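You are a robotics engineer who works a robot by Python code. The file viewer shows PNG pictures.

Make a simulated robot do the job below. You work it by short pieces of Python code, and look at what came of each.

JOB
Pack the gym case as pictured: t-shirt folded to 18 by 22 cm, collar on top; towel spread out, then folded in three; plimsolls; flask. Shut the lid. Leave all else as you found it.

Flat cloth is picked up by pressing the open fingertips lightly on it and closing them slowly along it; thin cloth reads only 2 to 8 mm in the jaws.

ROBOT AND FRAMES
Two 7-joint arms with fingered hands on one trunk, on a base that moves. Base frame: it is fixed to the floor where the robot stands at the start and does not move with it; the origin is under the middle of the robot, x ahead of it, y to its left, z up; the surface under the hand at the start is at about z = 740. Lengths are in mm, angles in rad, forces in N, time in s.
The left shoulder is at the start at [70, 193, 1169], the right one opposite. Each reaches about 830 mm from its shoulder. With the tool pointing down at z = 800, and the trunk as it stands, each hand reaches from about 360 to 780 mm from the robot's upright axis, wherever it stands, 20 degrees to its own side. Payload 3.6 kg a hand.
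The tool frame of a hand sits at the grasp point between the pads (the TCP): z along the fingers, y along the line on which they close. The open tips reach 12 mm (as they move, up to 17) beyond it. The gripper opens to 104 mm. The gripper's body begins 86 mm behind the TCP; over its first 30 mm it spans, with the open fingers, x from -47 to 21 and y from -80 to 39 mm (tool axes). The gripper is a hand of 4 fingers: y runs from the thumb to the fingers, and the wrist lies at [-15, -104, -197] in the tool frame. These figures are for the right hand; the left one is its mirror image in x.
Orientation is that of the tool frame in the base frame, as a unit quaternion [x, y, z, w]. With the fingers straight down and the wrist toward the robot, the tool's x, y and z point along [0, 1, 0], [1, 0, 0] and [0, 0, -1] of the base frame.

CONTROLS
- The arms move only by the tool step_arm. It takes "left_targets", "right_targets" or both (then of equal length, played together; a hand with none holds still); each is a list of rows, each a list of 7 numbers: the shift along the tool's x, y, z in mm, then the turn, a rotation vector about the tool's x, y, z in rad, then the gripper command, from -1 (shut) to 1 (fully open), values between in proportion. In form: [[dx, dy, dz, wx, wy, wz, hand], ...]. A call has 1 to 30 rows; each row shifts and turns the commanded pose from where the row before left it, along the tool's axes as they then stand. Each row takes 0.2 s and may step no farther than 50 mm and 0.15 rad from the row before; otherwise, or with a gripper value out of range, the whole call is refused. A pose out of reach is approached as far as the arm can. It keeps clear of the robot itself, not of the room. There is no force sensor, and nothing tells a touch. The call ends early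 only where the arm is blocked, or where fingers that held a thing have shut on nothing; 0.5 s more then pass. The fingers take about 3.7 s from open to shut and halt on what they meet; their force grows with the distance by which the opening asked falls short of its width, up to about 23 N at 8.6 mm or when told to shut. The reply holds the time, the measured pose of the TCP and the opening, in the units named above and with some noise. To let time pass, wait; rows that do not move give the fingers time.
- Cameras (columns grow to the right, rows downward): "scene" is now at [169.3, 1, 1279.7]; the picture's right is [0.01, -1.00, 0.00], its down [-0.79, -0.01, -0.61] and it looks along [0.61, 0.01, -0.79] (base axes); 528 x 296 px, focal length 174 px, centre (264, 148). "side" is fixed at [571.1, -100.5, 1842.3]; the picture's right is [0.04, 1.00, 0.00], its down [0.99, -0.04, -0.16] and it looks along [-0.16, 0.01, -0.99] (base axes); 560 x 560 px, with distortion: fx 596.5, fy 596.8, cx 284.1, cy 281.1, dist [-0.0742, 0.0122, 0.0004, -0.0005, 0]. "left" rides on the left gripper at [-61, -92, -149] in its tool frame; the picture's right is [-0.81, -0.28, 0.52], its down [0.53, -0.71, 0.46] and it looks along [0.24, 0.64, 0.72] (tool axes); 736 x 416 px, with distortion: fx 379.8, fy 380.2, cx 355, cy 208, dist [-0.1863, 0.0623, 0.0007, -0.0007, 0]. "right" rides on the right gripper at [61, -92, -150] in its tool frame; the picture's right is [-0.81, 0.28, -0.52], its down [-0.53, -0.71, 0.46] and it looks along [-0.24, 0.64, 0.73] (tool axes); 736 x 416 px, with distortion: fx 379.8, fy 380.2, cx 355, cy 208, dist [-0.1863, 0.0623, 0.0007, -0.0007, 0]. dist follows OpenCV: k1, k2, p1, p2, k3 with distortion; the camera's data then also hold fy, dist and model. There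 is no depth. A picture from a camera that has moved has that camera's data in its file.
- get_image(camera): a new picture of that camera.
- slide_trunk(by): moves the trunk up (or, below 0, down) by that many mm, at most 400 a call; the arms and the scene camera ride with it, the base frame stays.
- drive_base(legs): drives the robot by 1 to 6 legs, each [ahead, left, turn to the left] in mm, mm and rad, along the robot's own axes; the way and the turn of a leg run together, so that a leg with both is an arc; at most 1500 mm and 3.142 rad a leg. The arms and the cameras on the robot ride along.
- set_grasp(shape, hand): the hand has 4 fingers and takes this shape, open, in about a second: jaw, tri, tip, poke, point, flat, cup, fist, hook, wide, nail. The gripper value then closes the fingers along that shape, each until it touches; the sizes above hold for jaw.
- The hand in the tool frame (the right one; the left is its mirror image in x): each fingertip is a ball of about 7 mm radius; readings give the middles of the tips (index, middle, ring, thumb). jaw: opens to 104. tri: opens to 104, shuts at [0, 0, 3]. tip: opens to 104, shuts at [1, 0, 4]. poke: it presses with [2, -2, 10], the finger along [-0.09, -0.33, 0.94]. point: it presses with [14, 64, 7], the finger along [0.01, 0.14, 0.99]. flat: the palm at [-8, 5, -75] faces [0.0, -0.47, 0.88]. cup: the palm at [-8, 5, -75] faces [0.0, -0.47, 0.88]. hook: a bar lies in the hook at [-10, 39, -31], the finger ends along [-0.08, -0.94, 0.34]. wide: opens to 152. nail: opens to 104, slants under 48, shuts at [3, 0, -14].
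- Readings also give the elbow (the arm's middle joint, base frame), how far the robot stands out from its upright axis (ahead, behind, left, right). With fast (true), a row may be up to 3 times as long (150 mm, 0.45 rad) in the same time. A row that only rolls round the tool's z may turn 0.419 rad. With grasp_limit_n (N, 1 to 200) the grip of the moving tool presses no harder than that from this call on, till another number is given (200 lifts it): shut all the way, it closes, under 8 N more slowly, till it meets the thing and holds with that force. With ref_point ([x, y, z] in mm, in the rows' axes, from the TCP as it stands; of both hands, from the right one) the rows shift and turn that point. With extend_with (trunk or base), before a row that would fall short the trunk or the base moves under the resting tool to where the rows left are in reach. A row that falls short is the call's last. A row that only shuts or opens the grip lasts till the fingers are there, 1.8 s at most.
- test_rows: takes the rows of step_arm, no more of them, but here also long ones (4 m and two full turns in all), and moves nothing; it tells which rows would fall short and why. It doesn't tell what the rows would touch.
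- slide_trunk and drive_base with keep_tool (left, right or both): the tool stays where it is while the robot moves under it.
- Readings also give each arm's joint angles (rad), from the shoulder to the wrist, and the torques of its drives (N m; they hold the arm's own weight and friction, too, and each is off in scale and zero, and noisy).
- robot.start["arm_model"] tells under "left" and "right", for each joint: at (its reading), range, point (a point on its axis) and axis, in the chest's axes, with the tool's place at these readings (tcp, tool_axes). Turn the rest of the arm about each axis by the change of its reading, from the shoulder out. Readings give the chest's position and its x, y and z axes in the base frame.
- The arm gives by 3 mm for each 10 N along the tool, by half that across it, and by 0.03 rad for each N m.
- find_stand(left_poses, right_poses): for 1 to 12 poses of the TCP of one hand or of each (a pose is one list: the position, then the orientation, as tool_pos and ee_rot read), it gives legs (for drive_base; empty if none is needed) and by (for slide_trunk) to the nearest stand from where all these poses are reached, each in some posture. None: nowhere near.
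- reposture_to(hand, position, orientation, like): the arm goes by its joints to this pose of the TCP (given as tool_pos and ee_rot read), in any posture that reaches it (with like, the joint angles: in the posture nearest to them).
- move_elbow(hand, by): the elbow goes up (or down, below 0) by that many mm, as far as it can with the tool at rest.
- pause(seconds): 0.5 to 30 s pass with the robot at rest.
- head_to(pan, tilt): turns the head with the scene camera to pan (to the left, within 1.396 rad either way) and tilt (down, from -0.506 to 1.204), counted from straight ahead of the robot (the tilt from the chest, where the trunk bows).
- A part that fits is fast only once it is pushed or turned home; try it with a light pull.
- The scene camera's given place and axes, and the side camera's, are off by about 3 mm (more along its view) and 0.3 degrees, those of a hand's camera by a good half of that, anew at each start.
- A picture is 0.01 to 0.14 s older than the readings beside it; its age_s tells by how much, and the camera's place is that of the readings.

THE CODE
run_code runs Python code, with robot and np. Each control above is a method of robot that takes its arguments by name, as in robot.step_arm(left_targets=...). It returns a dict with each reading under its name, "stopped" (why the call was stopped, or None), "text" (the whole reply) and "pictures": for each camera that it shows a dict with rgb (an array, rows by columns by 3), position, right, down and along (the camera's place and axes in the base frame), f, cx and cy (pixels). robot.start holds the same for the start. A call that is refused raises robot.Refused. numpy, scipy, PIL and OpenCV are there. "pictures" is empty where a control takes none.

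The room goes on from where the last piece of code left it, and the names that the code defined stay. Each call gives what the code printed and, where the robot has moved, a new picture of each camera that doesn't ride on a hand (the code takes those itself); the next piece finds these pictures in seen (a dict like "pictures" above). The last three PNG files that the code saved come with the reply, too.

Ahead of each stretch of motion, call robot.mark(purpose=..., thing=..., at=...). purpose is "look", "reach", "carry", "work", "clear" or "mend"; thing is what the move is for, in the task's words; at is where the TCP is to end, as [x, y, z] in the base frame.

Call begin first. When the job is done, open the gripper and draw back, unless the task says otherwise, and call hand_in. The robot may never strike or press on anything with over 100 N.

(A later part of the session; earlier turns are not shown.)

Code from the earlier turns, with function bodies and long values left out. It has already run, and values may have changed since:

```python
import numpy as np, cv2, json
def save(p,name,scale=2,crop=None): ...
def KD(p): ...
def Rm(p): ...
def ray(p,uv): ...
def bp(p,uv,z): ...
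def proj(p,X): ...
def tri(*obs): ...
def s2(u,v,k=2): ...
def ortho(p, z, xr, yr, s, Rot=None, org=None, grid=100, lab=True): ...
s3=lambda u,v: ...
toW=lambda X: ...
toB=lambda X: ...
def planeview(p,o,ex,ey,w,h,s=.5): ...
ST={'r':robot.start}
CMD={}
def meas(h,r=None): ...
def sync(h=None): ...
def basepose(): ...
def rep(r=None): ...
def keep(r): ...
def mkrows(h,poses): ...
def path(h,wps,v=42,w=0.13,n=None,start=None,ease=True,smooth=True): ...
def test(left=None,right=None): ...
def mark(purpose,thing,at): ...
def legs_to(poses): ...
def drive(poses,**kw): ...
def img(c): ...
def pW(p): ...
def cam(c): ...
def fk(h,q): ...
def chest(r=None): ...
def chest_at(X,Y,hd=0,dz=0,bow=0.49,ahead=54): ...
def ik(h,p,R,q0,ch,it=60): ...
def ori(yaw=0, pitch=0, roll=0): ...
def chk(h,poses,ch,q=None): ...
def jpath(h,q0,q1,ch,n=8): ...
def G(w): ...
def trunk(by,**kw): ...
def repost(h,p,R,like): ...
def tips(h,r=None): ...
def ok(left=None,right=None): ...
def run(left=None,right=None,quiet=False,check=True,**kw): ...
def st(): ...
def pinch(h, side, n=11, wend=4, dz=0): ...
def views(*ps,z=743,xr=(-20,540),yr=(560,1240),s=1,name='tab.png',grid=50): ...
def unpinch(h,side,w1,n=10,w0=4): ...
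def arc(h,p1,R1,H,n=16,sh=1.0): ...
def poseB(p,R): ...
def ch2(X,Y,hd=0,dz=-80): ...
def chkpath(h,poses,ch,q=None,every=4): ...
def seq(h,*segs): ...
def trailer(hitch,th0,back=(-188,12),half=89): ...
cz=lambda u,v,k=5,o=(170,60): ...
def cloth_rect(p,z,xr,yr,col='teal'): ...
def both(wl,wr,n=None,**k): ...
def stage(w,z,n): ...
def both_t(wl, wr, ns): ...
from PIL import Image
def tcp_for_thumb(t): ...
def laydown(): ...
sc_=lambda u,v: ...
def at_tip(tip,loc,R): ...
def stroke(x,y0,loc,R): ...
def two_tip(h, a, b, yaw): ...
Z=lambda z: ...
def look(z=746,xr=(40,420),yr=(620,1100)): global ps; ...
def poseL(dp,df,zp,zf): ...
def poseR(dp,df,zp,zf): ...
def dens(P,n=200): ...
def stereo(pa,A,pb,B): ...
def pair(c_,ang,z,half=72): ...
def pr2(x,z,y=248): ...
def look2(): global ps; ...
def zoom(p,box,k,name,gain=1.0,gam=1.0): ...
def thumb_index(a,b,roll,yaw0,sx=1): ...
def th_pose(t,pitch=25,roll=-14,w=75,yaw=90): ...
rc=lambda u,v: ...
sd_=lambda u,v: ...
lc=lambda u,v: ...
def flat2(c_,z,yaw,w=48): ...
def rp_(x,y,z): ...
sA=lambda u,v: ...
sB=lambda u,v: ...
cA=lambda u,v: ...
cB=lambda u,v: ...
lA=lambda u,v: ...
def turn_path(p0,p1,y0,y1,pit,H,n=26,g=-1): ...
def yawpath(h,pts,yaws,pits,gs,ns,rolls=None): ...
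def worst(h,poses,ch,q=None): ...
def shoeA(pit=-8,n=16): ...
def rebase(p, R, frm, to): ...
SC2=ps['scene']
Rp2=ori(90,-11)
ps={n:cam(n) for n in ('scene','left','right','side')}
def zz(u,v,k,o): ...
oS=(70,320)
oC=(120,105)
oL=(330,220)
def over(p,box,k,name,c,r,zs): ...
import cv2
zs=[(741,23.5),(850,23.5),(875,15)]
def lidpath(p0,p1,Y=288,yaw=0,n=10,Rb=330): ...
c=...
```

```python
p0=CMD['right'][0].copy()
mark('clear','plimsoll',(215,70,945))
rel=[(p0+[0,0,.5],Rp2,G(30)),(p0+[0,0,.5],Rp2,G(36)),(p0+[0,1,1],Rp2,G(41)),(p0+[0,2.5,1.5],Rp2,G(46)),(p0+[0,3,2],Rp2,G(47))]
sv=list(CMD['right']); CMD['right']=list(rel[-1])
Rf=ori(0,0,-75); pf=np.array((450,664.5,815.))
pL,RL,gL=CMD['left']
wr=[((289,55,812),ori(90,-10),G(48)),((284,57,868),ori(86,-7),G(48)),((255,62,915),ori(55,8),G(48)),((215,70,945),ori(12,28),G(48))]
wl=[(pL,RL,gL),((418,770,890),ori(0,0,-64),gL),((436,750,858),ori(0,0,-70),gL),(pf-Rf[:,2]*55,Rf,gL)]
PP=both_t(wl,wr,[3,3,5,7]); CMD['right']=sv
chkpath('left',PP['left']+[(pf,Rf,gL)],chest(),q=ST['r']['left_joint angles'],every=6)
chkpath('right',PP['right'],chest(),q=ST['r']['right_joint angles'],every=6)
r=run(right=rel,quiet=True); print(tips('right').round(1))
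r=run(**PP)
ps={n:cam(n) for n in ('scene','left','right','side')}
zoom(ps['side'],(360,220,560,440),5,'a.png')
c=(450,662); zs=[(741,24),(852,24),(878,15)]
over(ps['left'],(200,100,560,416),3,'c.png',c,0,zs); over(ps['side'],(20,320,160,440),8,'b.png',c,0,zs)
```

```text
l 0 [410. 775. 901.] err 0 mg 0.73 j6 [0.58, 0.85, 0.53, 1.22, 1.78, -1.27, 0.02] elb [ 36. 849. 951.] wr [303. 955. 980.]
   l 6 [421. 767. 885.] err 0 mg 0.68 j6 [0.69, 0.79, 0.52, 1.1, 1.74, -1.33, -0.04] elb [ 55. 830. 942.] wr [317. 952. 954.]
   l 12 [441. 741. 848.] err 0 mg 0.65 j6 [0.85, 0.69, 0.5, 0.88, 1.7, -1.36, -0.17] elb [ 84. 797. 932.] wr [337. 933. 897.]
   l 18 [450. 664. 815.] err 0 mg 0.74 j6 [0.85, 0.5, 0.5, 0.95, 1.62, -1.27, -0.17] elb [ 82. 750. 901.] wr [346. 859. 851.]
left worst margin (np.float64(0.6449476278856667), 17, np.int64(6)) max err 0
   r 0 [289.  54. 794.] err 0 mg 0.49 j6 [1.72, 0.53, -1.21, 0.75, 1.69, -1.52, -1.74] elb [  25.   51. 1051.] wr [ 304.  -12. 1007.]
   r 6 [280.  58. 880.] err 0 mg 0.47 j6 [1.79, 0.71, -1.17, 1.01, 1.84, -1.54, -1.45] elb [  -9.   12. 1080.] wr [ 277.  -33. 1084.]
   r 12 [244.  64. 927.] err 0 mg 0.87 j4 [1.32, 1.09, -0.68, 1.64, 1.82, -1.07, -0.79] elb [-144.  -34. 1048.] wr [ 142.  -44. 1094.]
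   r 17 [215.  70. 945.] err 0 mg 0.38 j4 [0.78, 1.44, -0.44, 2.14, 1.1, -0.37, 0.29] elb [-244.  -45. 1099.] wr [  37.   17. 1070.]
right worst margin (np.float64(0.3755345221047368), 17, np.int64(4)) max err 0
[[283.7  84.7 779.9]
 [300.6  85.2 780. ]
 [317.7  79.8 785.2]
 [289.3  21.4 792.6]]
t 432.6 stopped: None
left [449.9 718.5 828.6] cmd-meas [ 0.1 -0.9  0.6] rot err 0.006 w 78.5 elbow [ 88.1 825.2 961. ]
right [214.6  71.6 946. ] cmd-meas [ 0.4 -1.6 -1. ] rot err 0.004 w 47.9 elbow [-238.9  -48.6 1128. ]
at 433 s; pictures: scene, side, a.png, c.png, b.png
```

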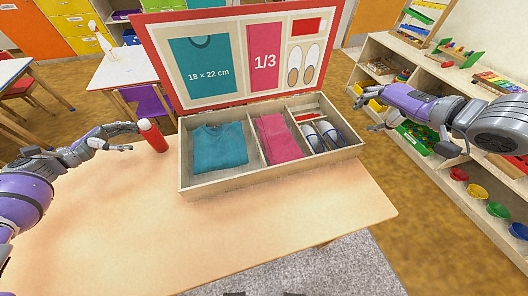

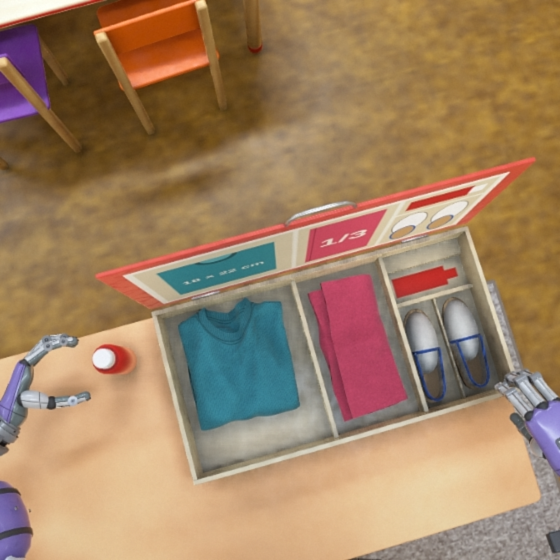

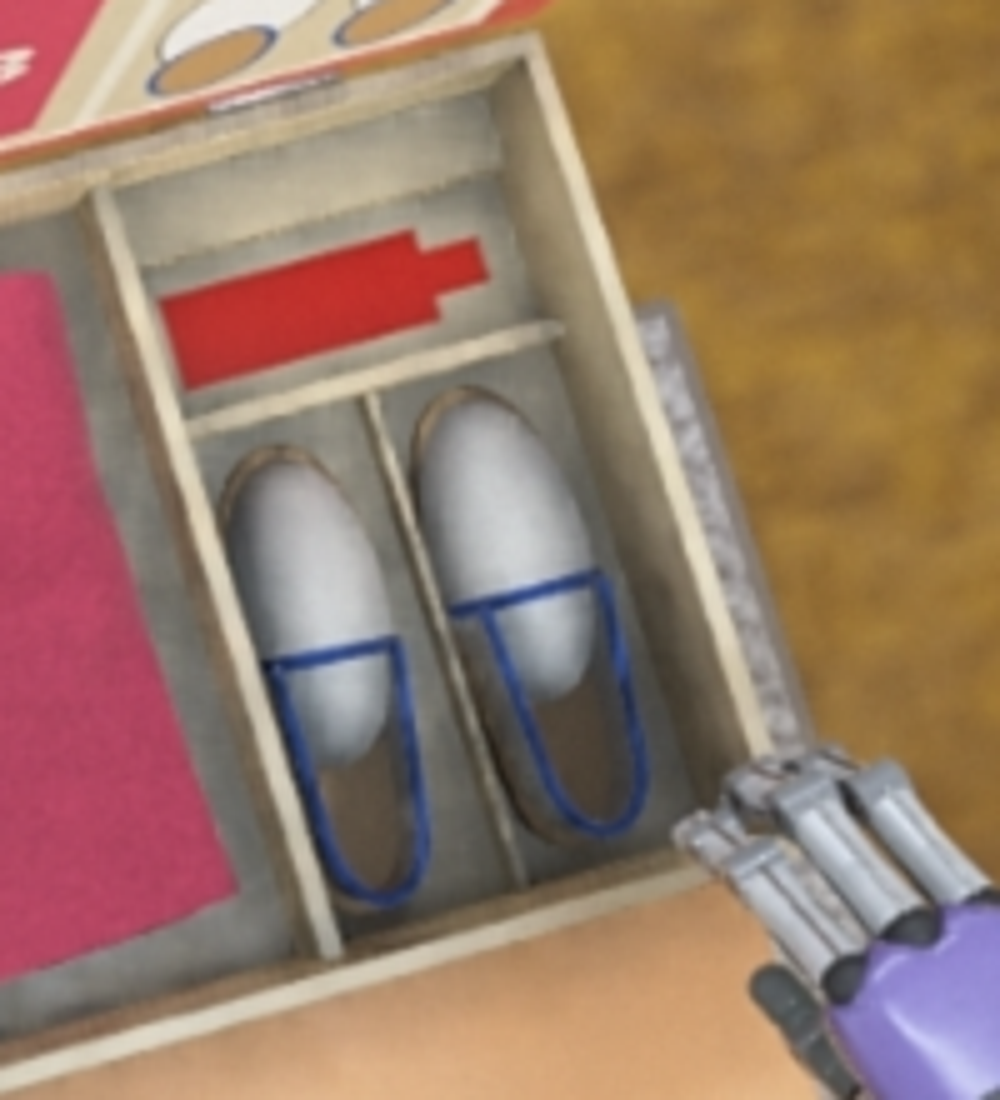

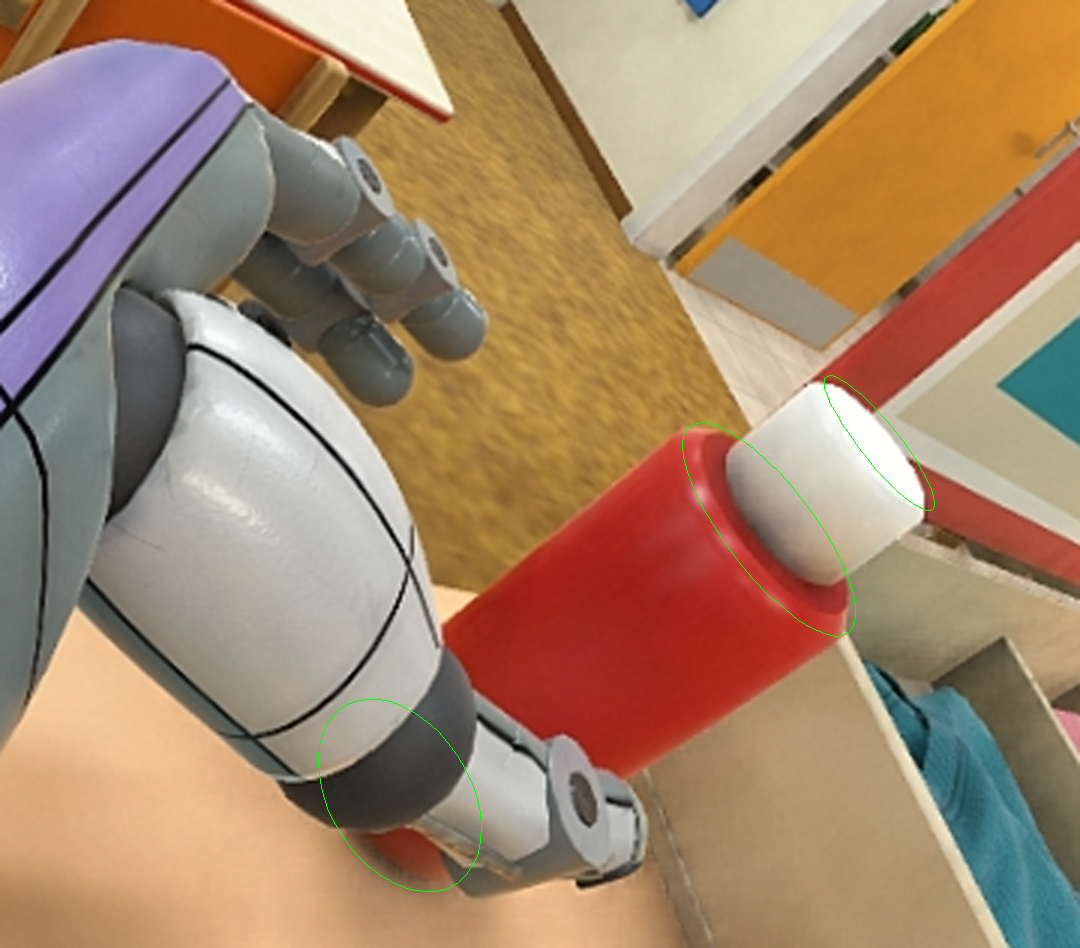

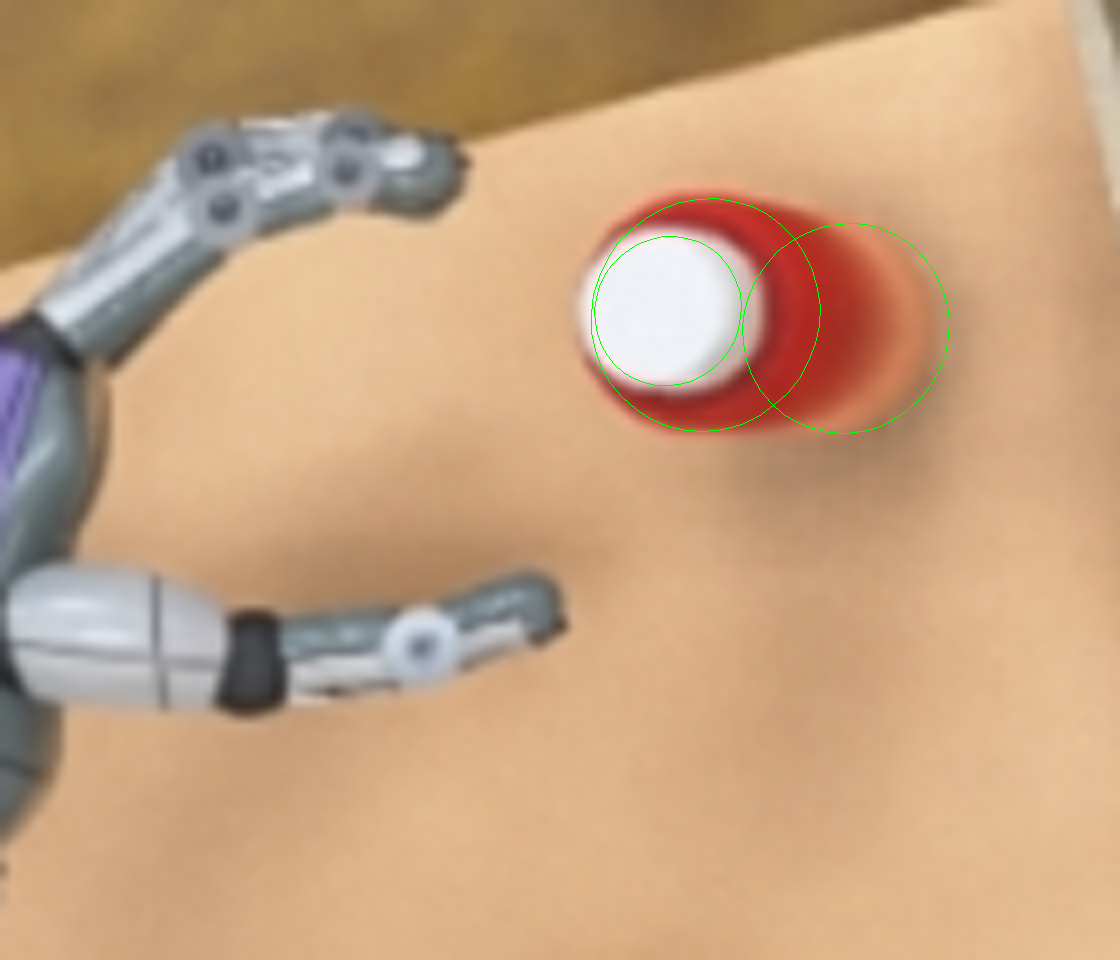

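```python
mark('reach','flask',pf)
pf=np.array((449.7,664,815.))
P=path('left',[(pf,Rf,G(68))],n=5)
r=run(left=P,quiet=True)
r=run(left=[(pf,Rf,G(30)),(pf,Rf,G(30))],grasp_limit_n=16); st()
ps={n:cam(n) for n in ('scene','left','right','side')}
over(ps['left'],(200,100,560,416),3,'c.png',c,0,zs); over(ps['side'],(20,320,160,440),8,'b.png',c,0,zs); GF0=ps['left']
```

```text
t 435.1 stopped: None
left [449.7 665.  814.7] cmd-meas [ 0.  -1.   0.3] rot err 0.006 w 43.6 elbow [ 74.6 816.1 942. ]
right [214.9  71.2 945.6] cmd-meas [ 0.1 -1.2 -0.6] rot err 0.004 w 47.9 elbow [-238.9  -48.6 1128. ]
left tips [[-7.3, 27.8, 4.4], [10.9, 27.4, 4.1], [26.6, 25.6, 0.4], [-1.4, -31.2, 2.8]] 
  W [[477.4, 658.7, 820.7], [477.1, 663.7, 803.2], [475.4, 671.4, 789.0], [418.4, 662.1, 815.2]] tau [8.7, 10.35, 5.72, 2.25, 0.26, -0.03, 0.02]
right tips [[6.0, 31.2, 3.8], [-11.3, 30.6, 3.9], [-28.1, 31.3, -0.4], [0.1, -32.9, 3.6]] 
  W [[242.3, 83.2, 956.9], [245.4, 66.1, 956.6], [247.5, 49.4, 960.8], [188.1, 65.6, 926.9]] tau [7.59, 5.32, 6.16, 0.88, -0.04, 0.86, 0.07]
at 435 s; pictures: scene, side, c.png, b.png
```

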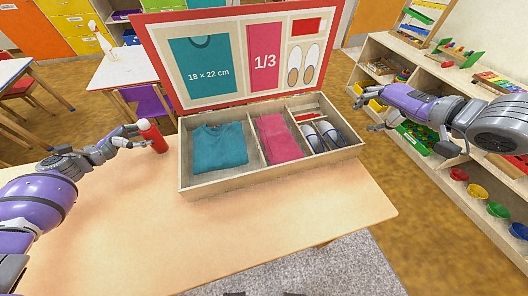

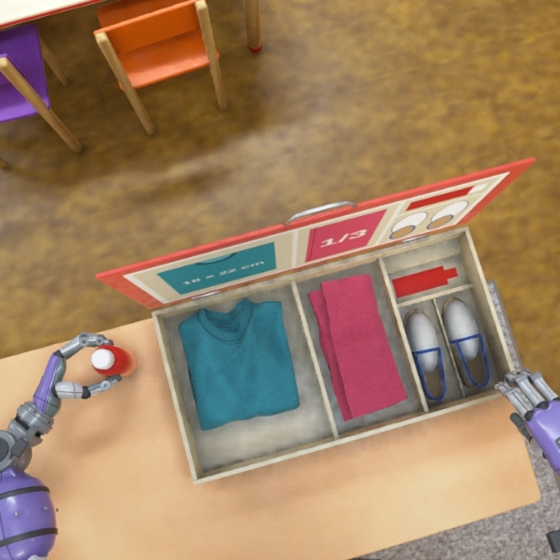

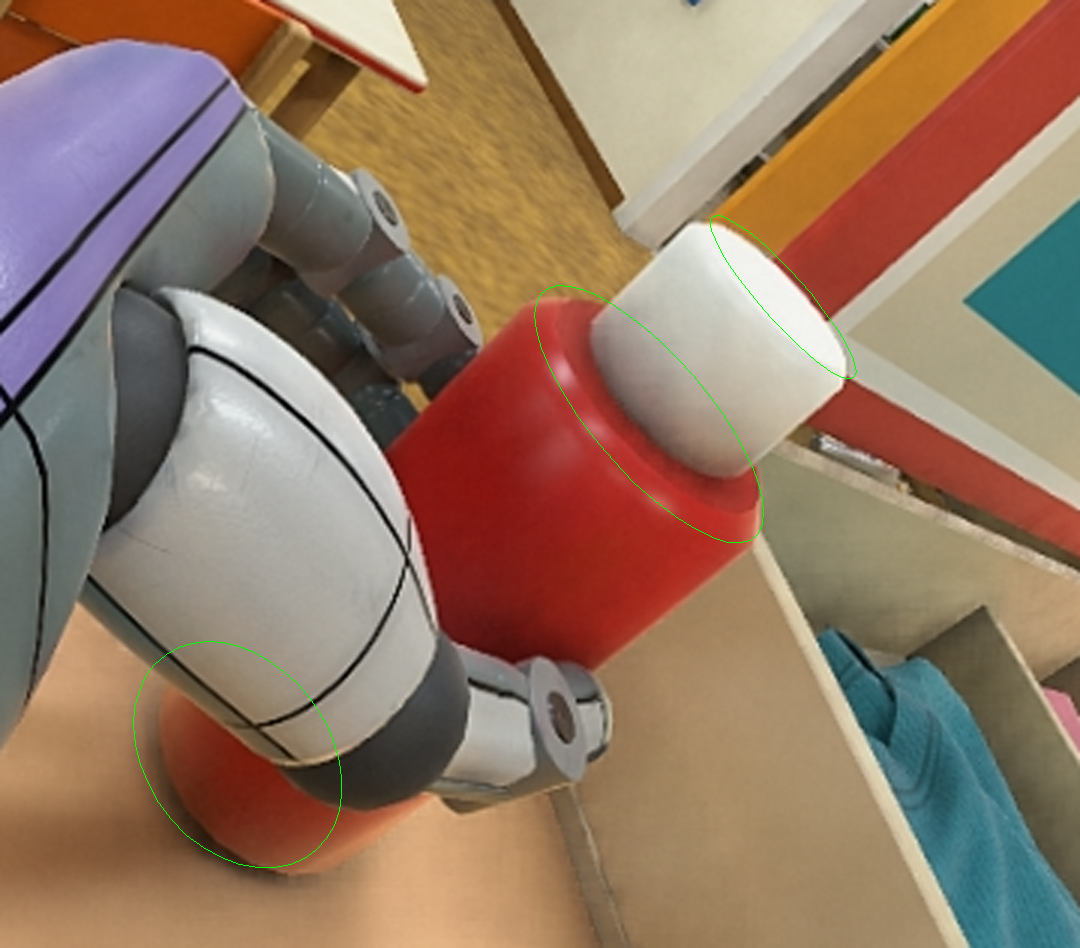

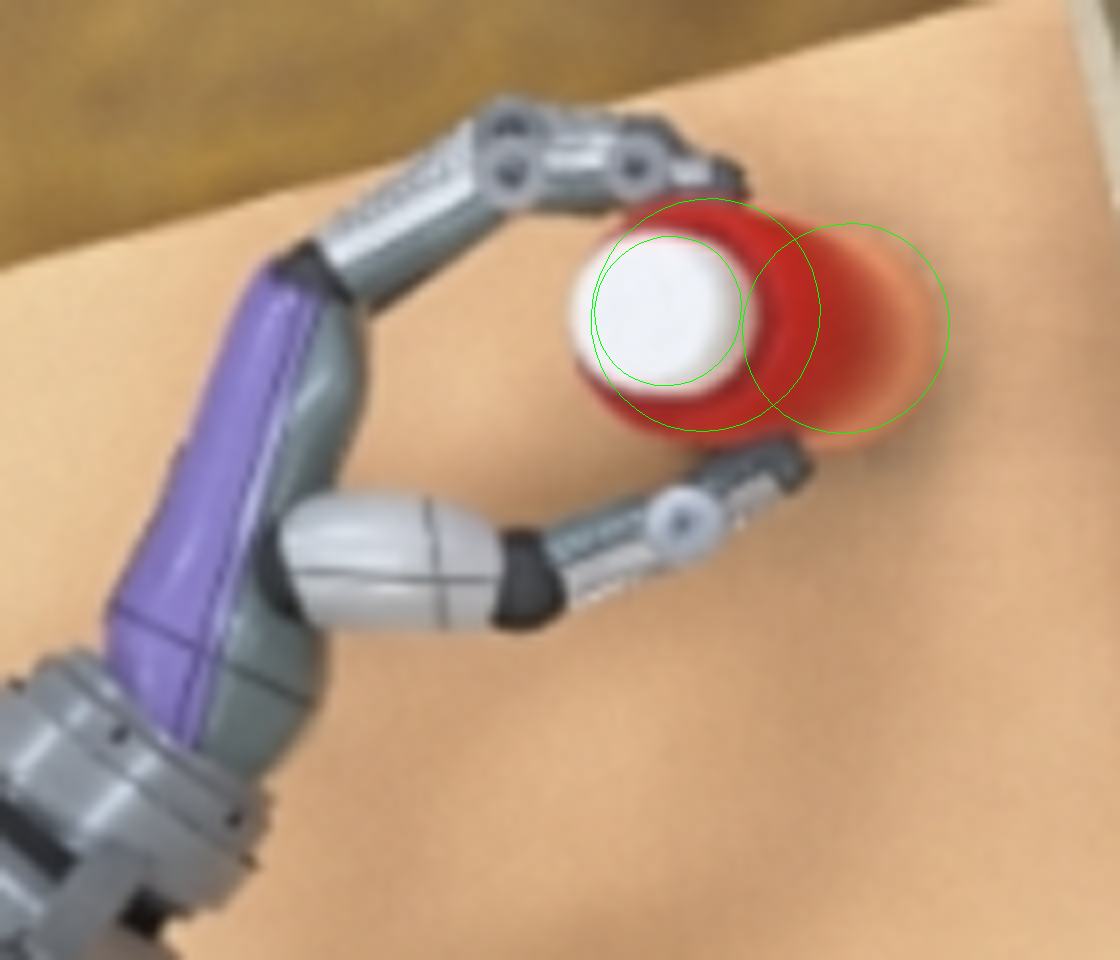

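```python
gF=G(30)
mark('carry','flask',(440,98,780))
P1=path('left',[((448,665,845),Rf,gF),((432,660,902),ori(0,0,-74),gF)],v=20)
sv=list(CMD['left']); CMD['left']=list(P1[-1])
P2=yawpath('left',[(410,610,918),(395,490,912),(405,338,880)],[0,0,0],[1,4,8],[gF]*3,[3,7,9],rolls=[-64,-28,15]); CMD['left']=sv
chkpath('left',P1+P2,chest(),q=ST['r']['left_joint angles'],every=4)
print(ok(left=P1+P2))
r=run(left=P1); st()
ps={n:cam(n) for n in ('scene','left','right','side')}
zoom(ps['left'],(200,100,560,416),3,'c.png')
```

```text
l 0 [449. 665. 825.] err 0 mg 0.79 j6 [0.82, 0.55, 0.43, 1.0, 1.7, -1.22, -0.13] elb [ 76. 762. 902.] wr [345. 859. 861.]
   l 4 [436. 661. 893.] err 0 mg 0.80 j6 [0.72, 0.57, 0.47, 1.32, 1.65, -1.21, 0.14] elb [ 55. 777. 900.] wr [331. 855. 932.]
   l 8 [410. 610. 918.] err 0 mg 0.81 j4 [0.59, 0.64, 0.36, 1.7, 1.48, -1.06, 0.42] elb [ 28. 801. 903.] wr [304. 794. 989.]
   l 12 [398. 542. 916.] err 0 mg 0.53 j4 [0.68, 0.83, -0.0, 1.98, 1.01, -1.01, 0.88] elb [ 56. 829. 941.] wr [ 287.  688. 1043.]
   l 16 [395. 473. 910.] err 0 mg 0.46 j4 [1.14, 0.84, -0.58, 2.05, 0.62, -1.3, 1.2] elb [134. 796. 978.] wr [ 277.  564. 1077.]
   l 20 [397. 405. 898.] err 0 mg 0.44 j6 [1.65, 0.65, -1.21, 1.88, 0.52, -1.57, 1.41] elb [ 210.  713. 1039.] wr [ 272.  434. 1081.]
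   l 24 [405. 338. 880.] err 0 mg 0.34 j6 [1.95, 0.26, -1.65, 1.47, 0.65, -1.66, 1.47] elb [ 234.  585. 1098.] wr [ 275.  301. 1058.]
left worst margin (np.float64(0.3439096618578259), 24, np.int64(6)) max err 0
True
t 436.8 stopped: None
left [431.9 660.8 901.8] cmd-meas [ 0.1 -0.8  0.2] rot err 0.004 w 41.8 elbow [ 42.8 872.1 985. ]
right [215.   71.3 945.5] cmd-meas [ 0.  -1.3 -0.5] rot err 0.004 w 47.9 elbow [-238.9  -48.6 1128. ]
left tips [[-5.7, 27.1, 3.9], [10.9, 27.4, 4.1], [27.7, 26.0, 0.2], [1.3, -31.1, 3.3]] 
  W [[459.0, 655.4, 906.1], [459.3, 659.8, 890.1], [457.9, 668.2, 875.1], [400.8, 658.1, 899.7]] tau [8.89, 11.69, 7.75, 0.95, 0.33, 0.03, -0.04]
right tips [[6.0, 31.2, 3.8], [-11.3, 30.6, 3.9], [-28.1, 31.3, -0.4], [0.1, -32.9, 3.6]] 
  W [[242.4, 83.2, 956.8], [245.5, 66.2, 956.5], [247.6, 49.5, 960.7], [188.2, 65.7, 926.8]] tau [7.9, 5.41, 6.61, 0.97, -0.07, 0.86, 0.07]
at 437 s; pictures: scene, side, c.png
```

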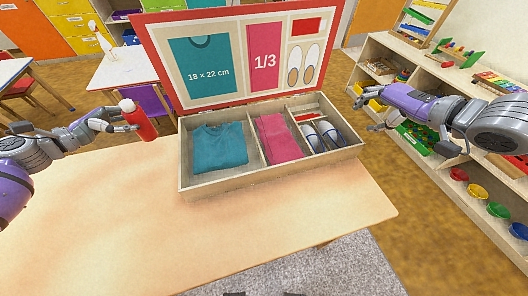

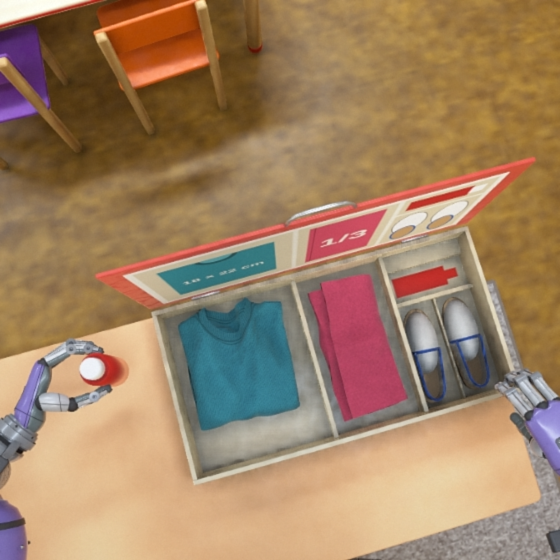

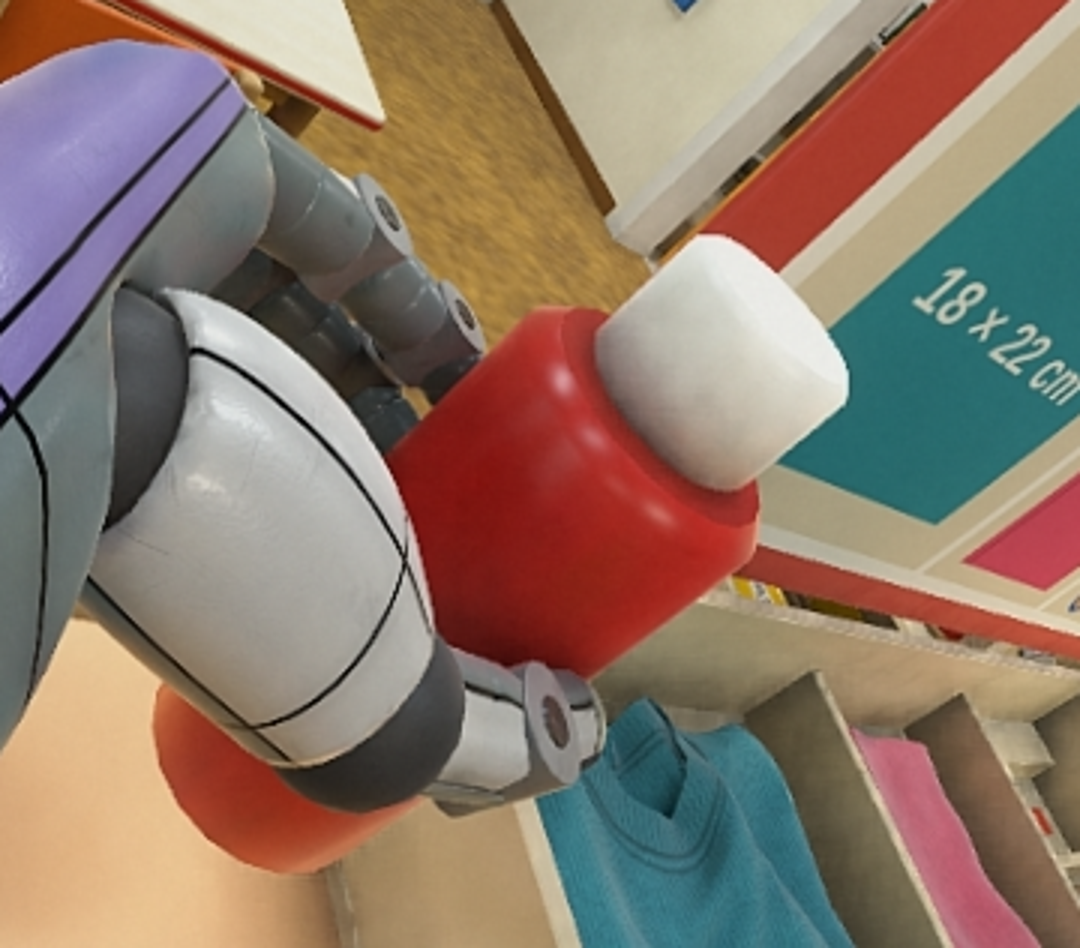

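```python
r=run(left=P2); st()
print(r['left_gripper_opening'] if 'left_gripper_opening' in r else '')
zoom(cam('left'),(200,100,560,416),3,'c.png')
wl_=tips('left'); assert 50<np.linalg.norm(wl_[0]-wl_[3])<66
r=drive([(-197,235,-17)]); rep()
ps={n:cam(n) for n in ('scene','left','right','side')}
Image.fromarray(np.vstack([ps['left']['rgb'],ps['right']['rgb']])).resize((736*3//2,416*3)).save('wr.png')
zoom(ps['side'],(360,220,560,440),5,'a.png')
```

```text
t 441.0 stopped: None
left [404.6 338.3 879.6] cmd-meas [ 0.4 -0.3  0.4] rot err 0.005 w 41.8 elbow [ 216.2  583.6 1031. ]
right [214.9  71.1 945.5] cmd-meas [ 0.1 -1.1 -0.5] rot err 0.004 w 47.9 elbow [-238.9  -48.6 1128. ]
left tips [[-5.7, 27.1, 3.9], [10.9, 27.4, 4.1], [27.7, 26.0, 0.2], [1.3, -31.1, 3.3]] 
  W [[432.1, 333.9, 878.2], [431.8, 350.0, 882.3], [429.3, 365.1, 890.2], [374.1, 340.4, 872.5]] tau [16.29, 1.79, 6.75, 1.73, -1.1, 0.05, 0.08]
right tips [[6.0, 31.2, 3.8], [-11.3, 30.6, 3.9], [-28.1, 31.3, -0.4], [0.1, -32.9, 3.6]] 
  W [[242.4, 83.0, 956.8], [245.5, 66.0, 956.5], [247.6, 49.3, 960.7], [188.2, 65.5, 926.8]] tau [7.95, 5.7, 6.3, 0.59, 0.03, 1.04, -0.07]

base -199.1 230.4 -16.91 None
t 443.7 stopped: None
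left [409.1 109.  879.1] cmd-meas [0. 0. 0.] rot err 0.000 w 41.0 elbow [ 218.4  352.8 1030. ]
right [ 221.2 -159.7  945.6] cmd-meas [0. 0. 0.] rot err 0.000 w 47.9 elbow [-231.4 -282.8 1128. ]
at 444 s; pictures: scene, side, c.png, wr.png, a.png
```

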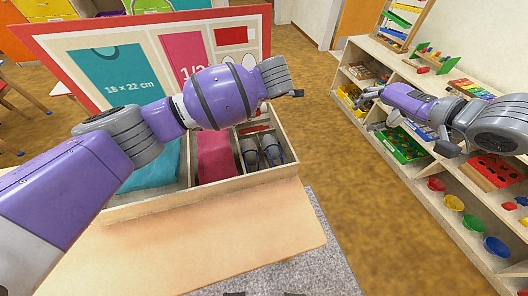

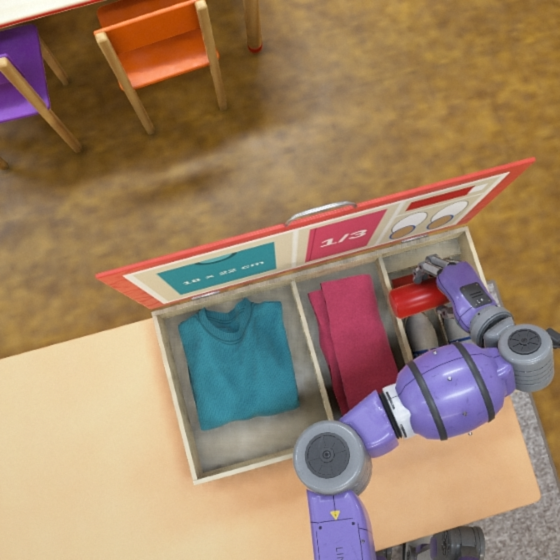

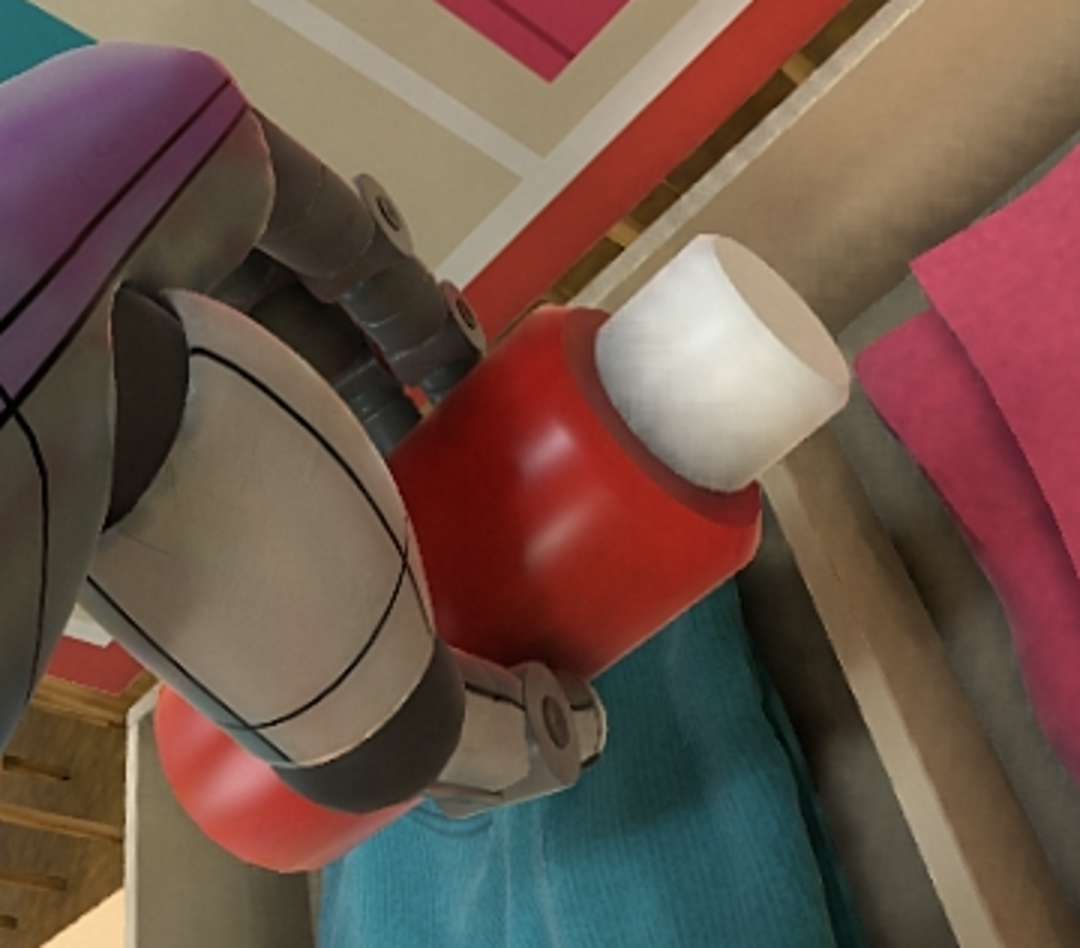

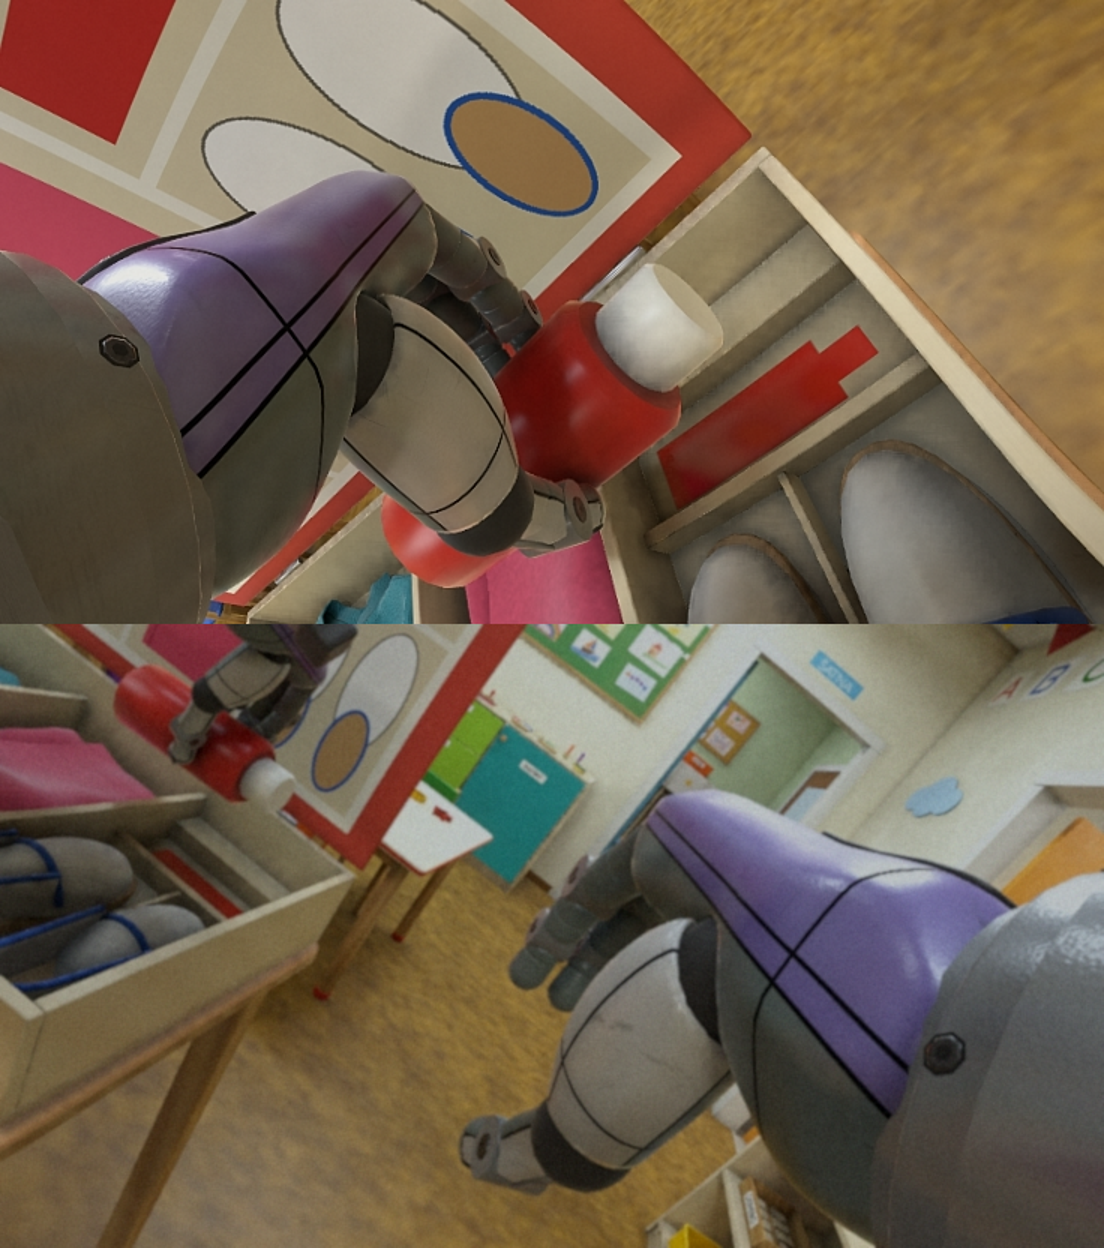

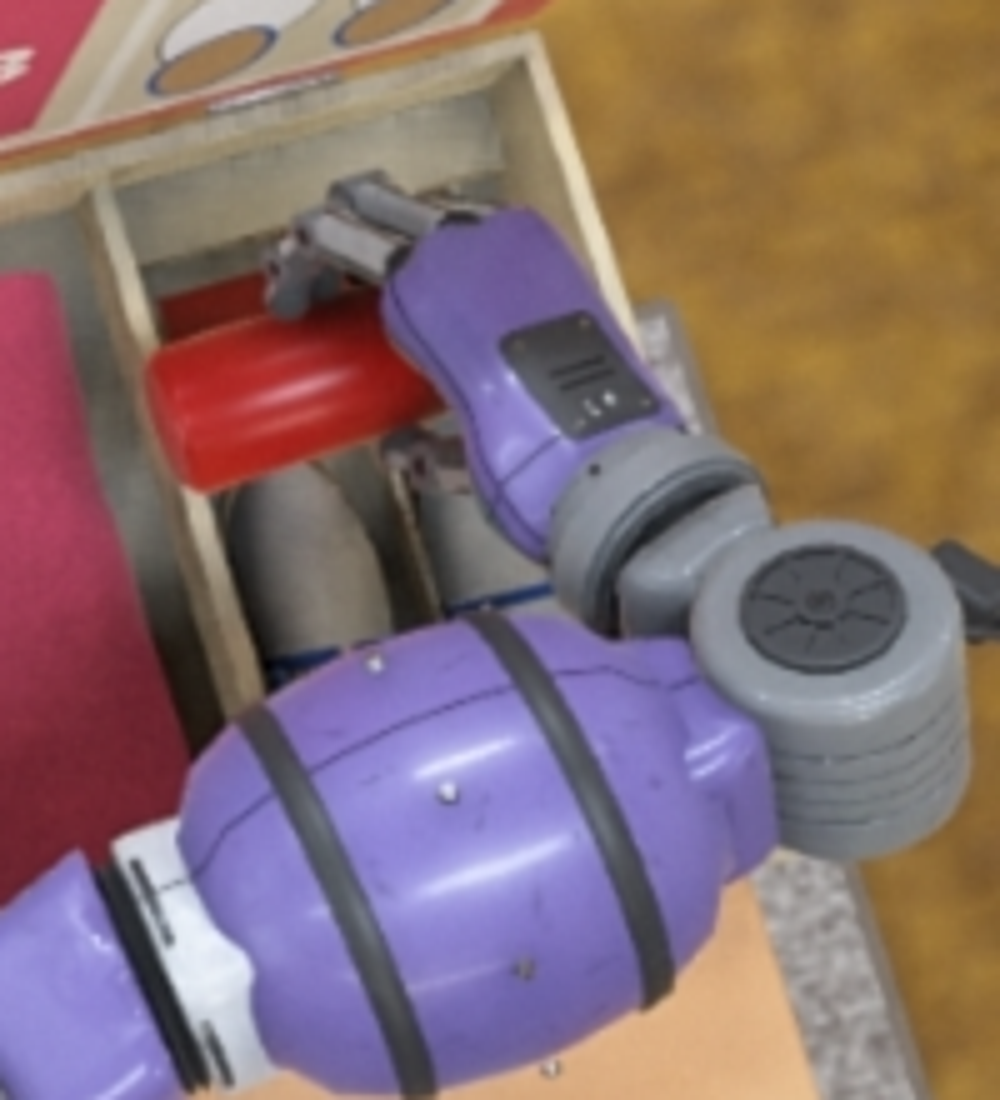

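```python
def cyl(p,box,k,A,d,segs=((0,20),(3,22.6),(109,22.6),(114,19),(114,14.5),(136,14.5))):
    x0,y0,x1,y1=box; d=np.array(d,float)/np.linalg.norm(d); u=np.cross(d,[0,0,1]); u/=np.linalg.norm(u); v=np.cross(d,u)
    im=cv2.resize(p['rgb'][y0:y1,x0:x1],None,fx=k,fy=k,interpolation=cv2.INTER_CUBIC).copy()
    for s,rr in segs:
        pts=np.array([proj(p,np.array(A)+s*d+rr*(u*np.cos(t)+v*np.sin(t))) for t in np.linspace(0,6.283,40)]).reshape(-1,2)
        cv2.polylines(im,[((pts+.5-[x0,y0])*k).astype(np.int32)],True,(0,255,0),1)
    return im
pT,RT=meas('left')
# prediction from the pick
p_,R_=np.array([449.7,665,814.7]),Rf
A0=pT+RT@(R_.T@(np.array([447,662,740.])-p_)); B0=pT+RT@(R_.T@(np.array([449.5,662.5,877.])-p_)); print(A0,B0)
def show(A,B):
    Image.fromarray(cyl(ps['left'],(230,150,510,416),4,A,B-A)).save('a.png')
    Image.fromarray(cyl(ps['right'],(50,0,230,150),6,A,B-A)).save('b.png')
    Image.fromarray(cyl(ps['side'],(375,250,485,335),9,A,B-A)).save('c.png')
show(A0,B0)
```

```text
[406.3 183.7 875.8] [409.8  46.7 876.6]
at 444 s; pictures: a.png, b.png, c.png
```

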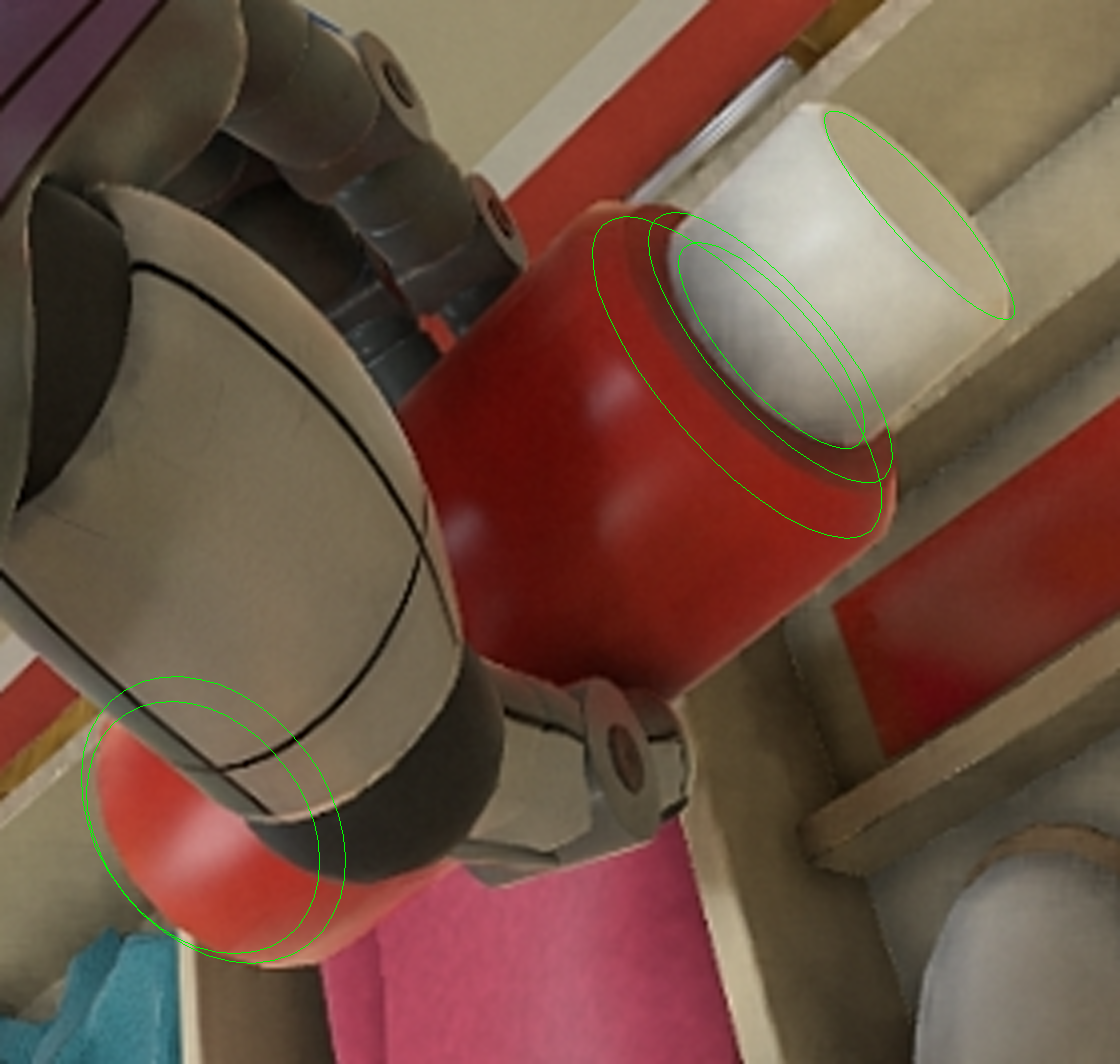

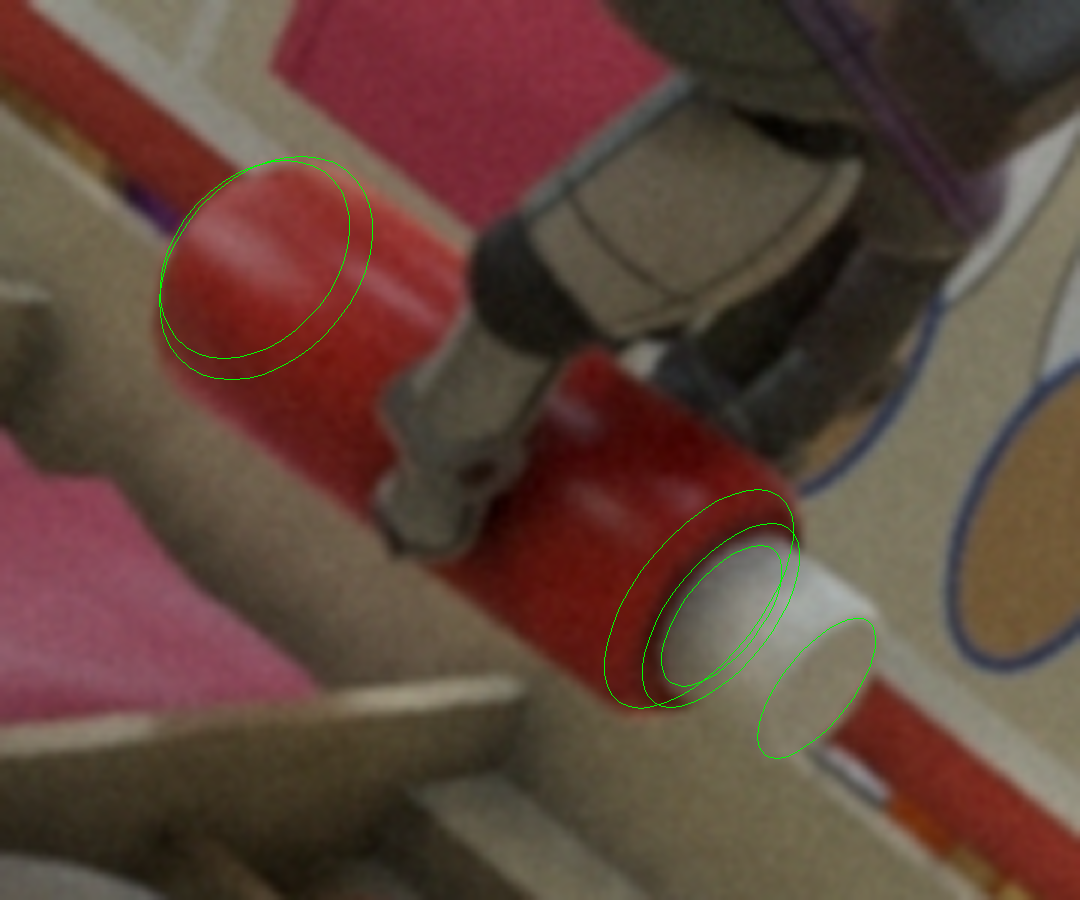

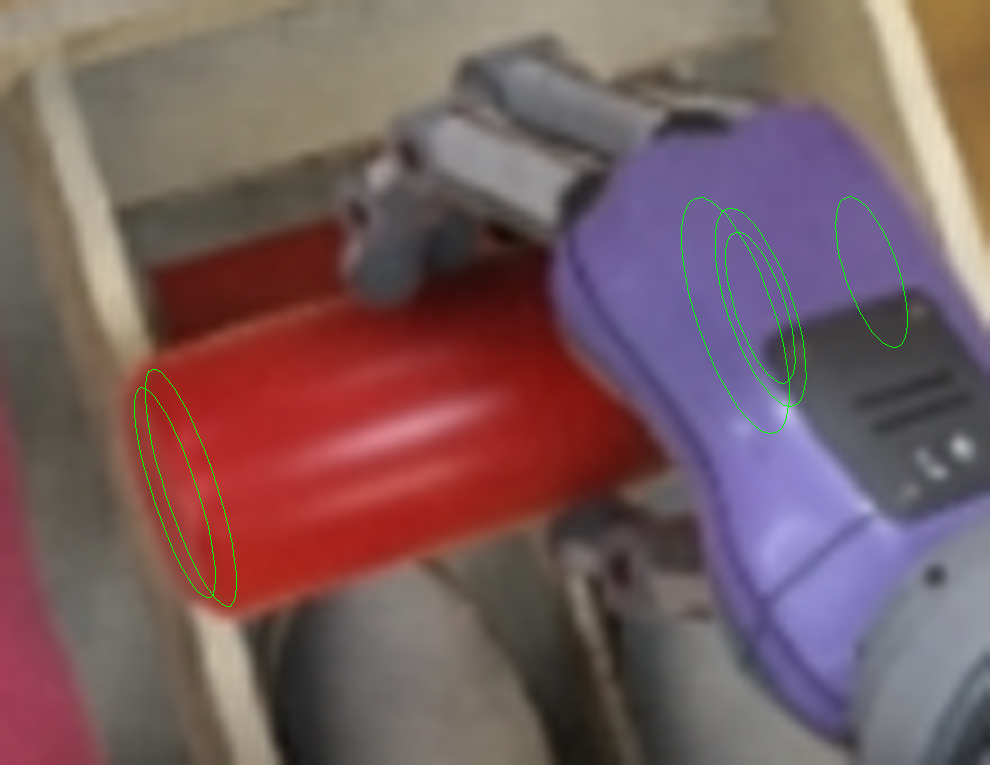

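```python
LA=RT.T@(np.array([405.6,183.2,875.5])-pT); LB=RT.T@(np.array([409.8,46.5,876.6])-pT)
Rq=ori(-1.3,7,15.3)
P=path('left',[((432,83,856),ori(-1,7.5,15.2),gF),((440,78.5,822),Rq,gF)],v=16)
r=run(left=P); st()
ps={n:cam(n) for n in ('scene','left','right','side')}
pT2,RT2=meas('left'); A,B=pT2+RT2@LA,pT2+RT2@LB; print(A,B)
Image.fromarray(cyl(ps['left'],(230,60,650,416),3,A,B-A)).save('a.png')
Image.fromarray(cyl(ps['right'],(50,30,260,220),6,A,B-A)).save('b.png')
Image.fromarray(cyl(ps['side'],(375,225,495,325),9,A,B-A)).save('c.png')
```

```text
t 445.3 stopped: None
left [440.1  77.5 821.9] cmd-meas [-0.1  1.   0.1] rot err 0.004 w 41.0 elbow [ 204.2  310.9 1017. ]
right [ 221.2 -160.4  945.5] cmd-meas [0.1 0.7 0.1] rot err 0.000 w 47.9 elbow [-231.4 -282.8 1128. ]
left tips [[-6.5, 26.1, 4.0], [10.9, 27.4, 4.1], [26.9, 24.9, -0.2], [-0.3, -31.3, 3.0]] 
  W [[466.5, 71.7, 819.6], [467.6, 88.4, 824.2], [464.5, 102.8, 832.3], [409.4, 78.8, 815.1]] tau [18.59, 1.22, 5.96, 1.76, -1.08, -0.05, 0.05]
right tips [[6.0, 31.2, 3.8], [-11.3, 30.6, 3.9], [-28.1, 31.3, -0.4], [0.1, -32.9, 3.6]] 
  W [[248.5, -148.2, 956.8], [251.8, -165.2, 956.5], [254.0, -181.9, 960.7], [194.4, -166.2, 926.9]] tau [7.73, 5.49, 6.18, 0.72, -0.05, 0.9, 0.03]
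[438.8 151.8 818.9] [438.7  15.  818.9]
at 445 s; pictures: scene, side, a.png, b.png, c.png
```

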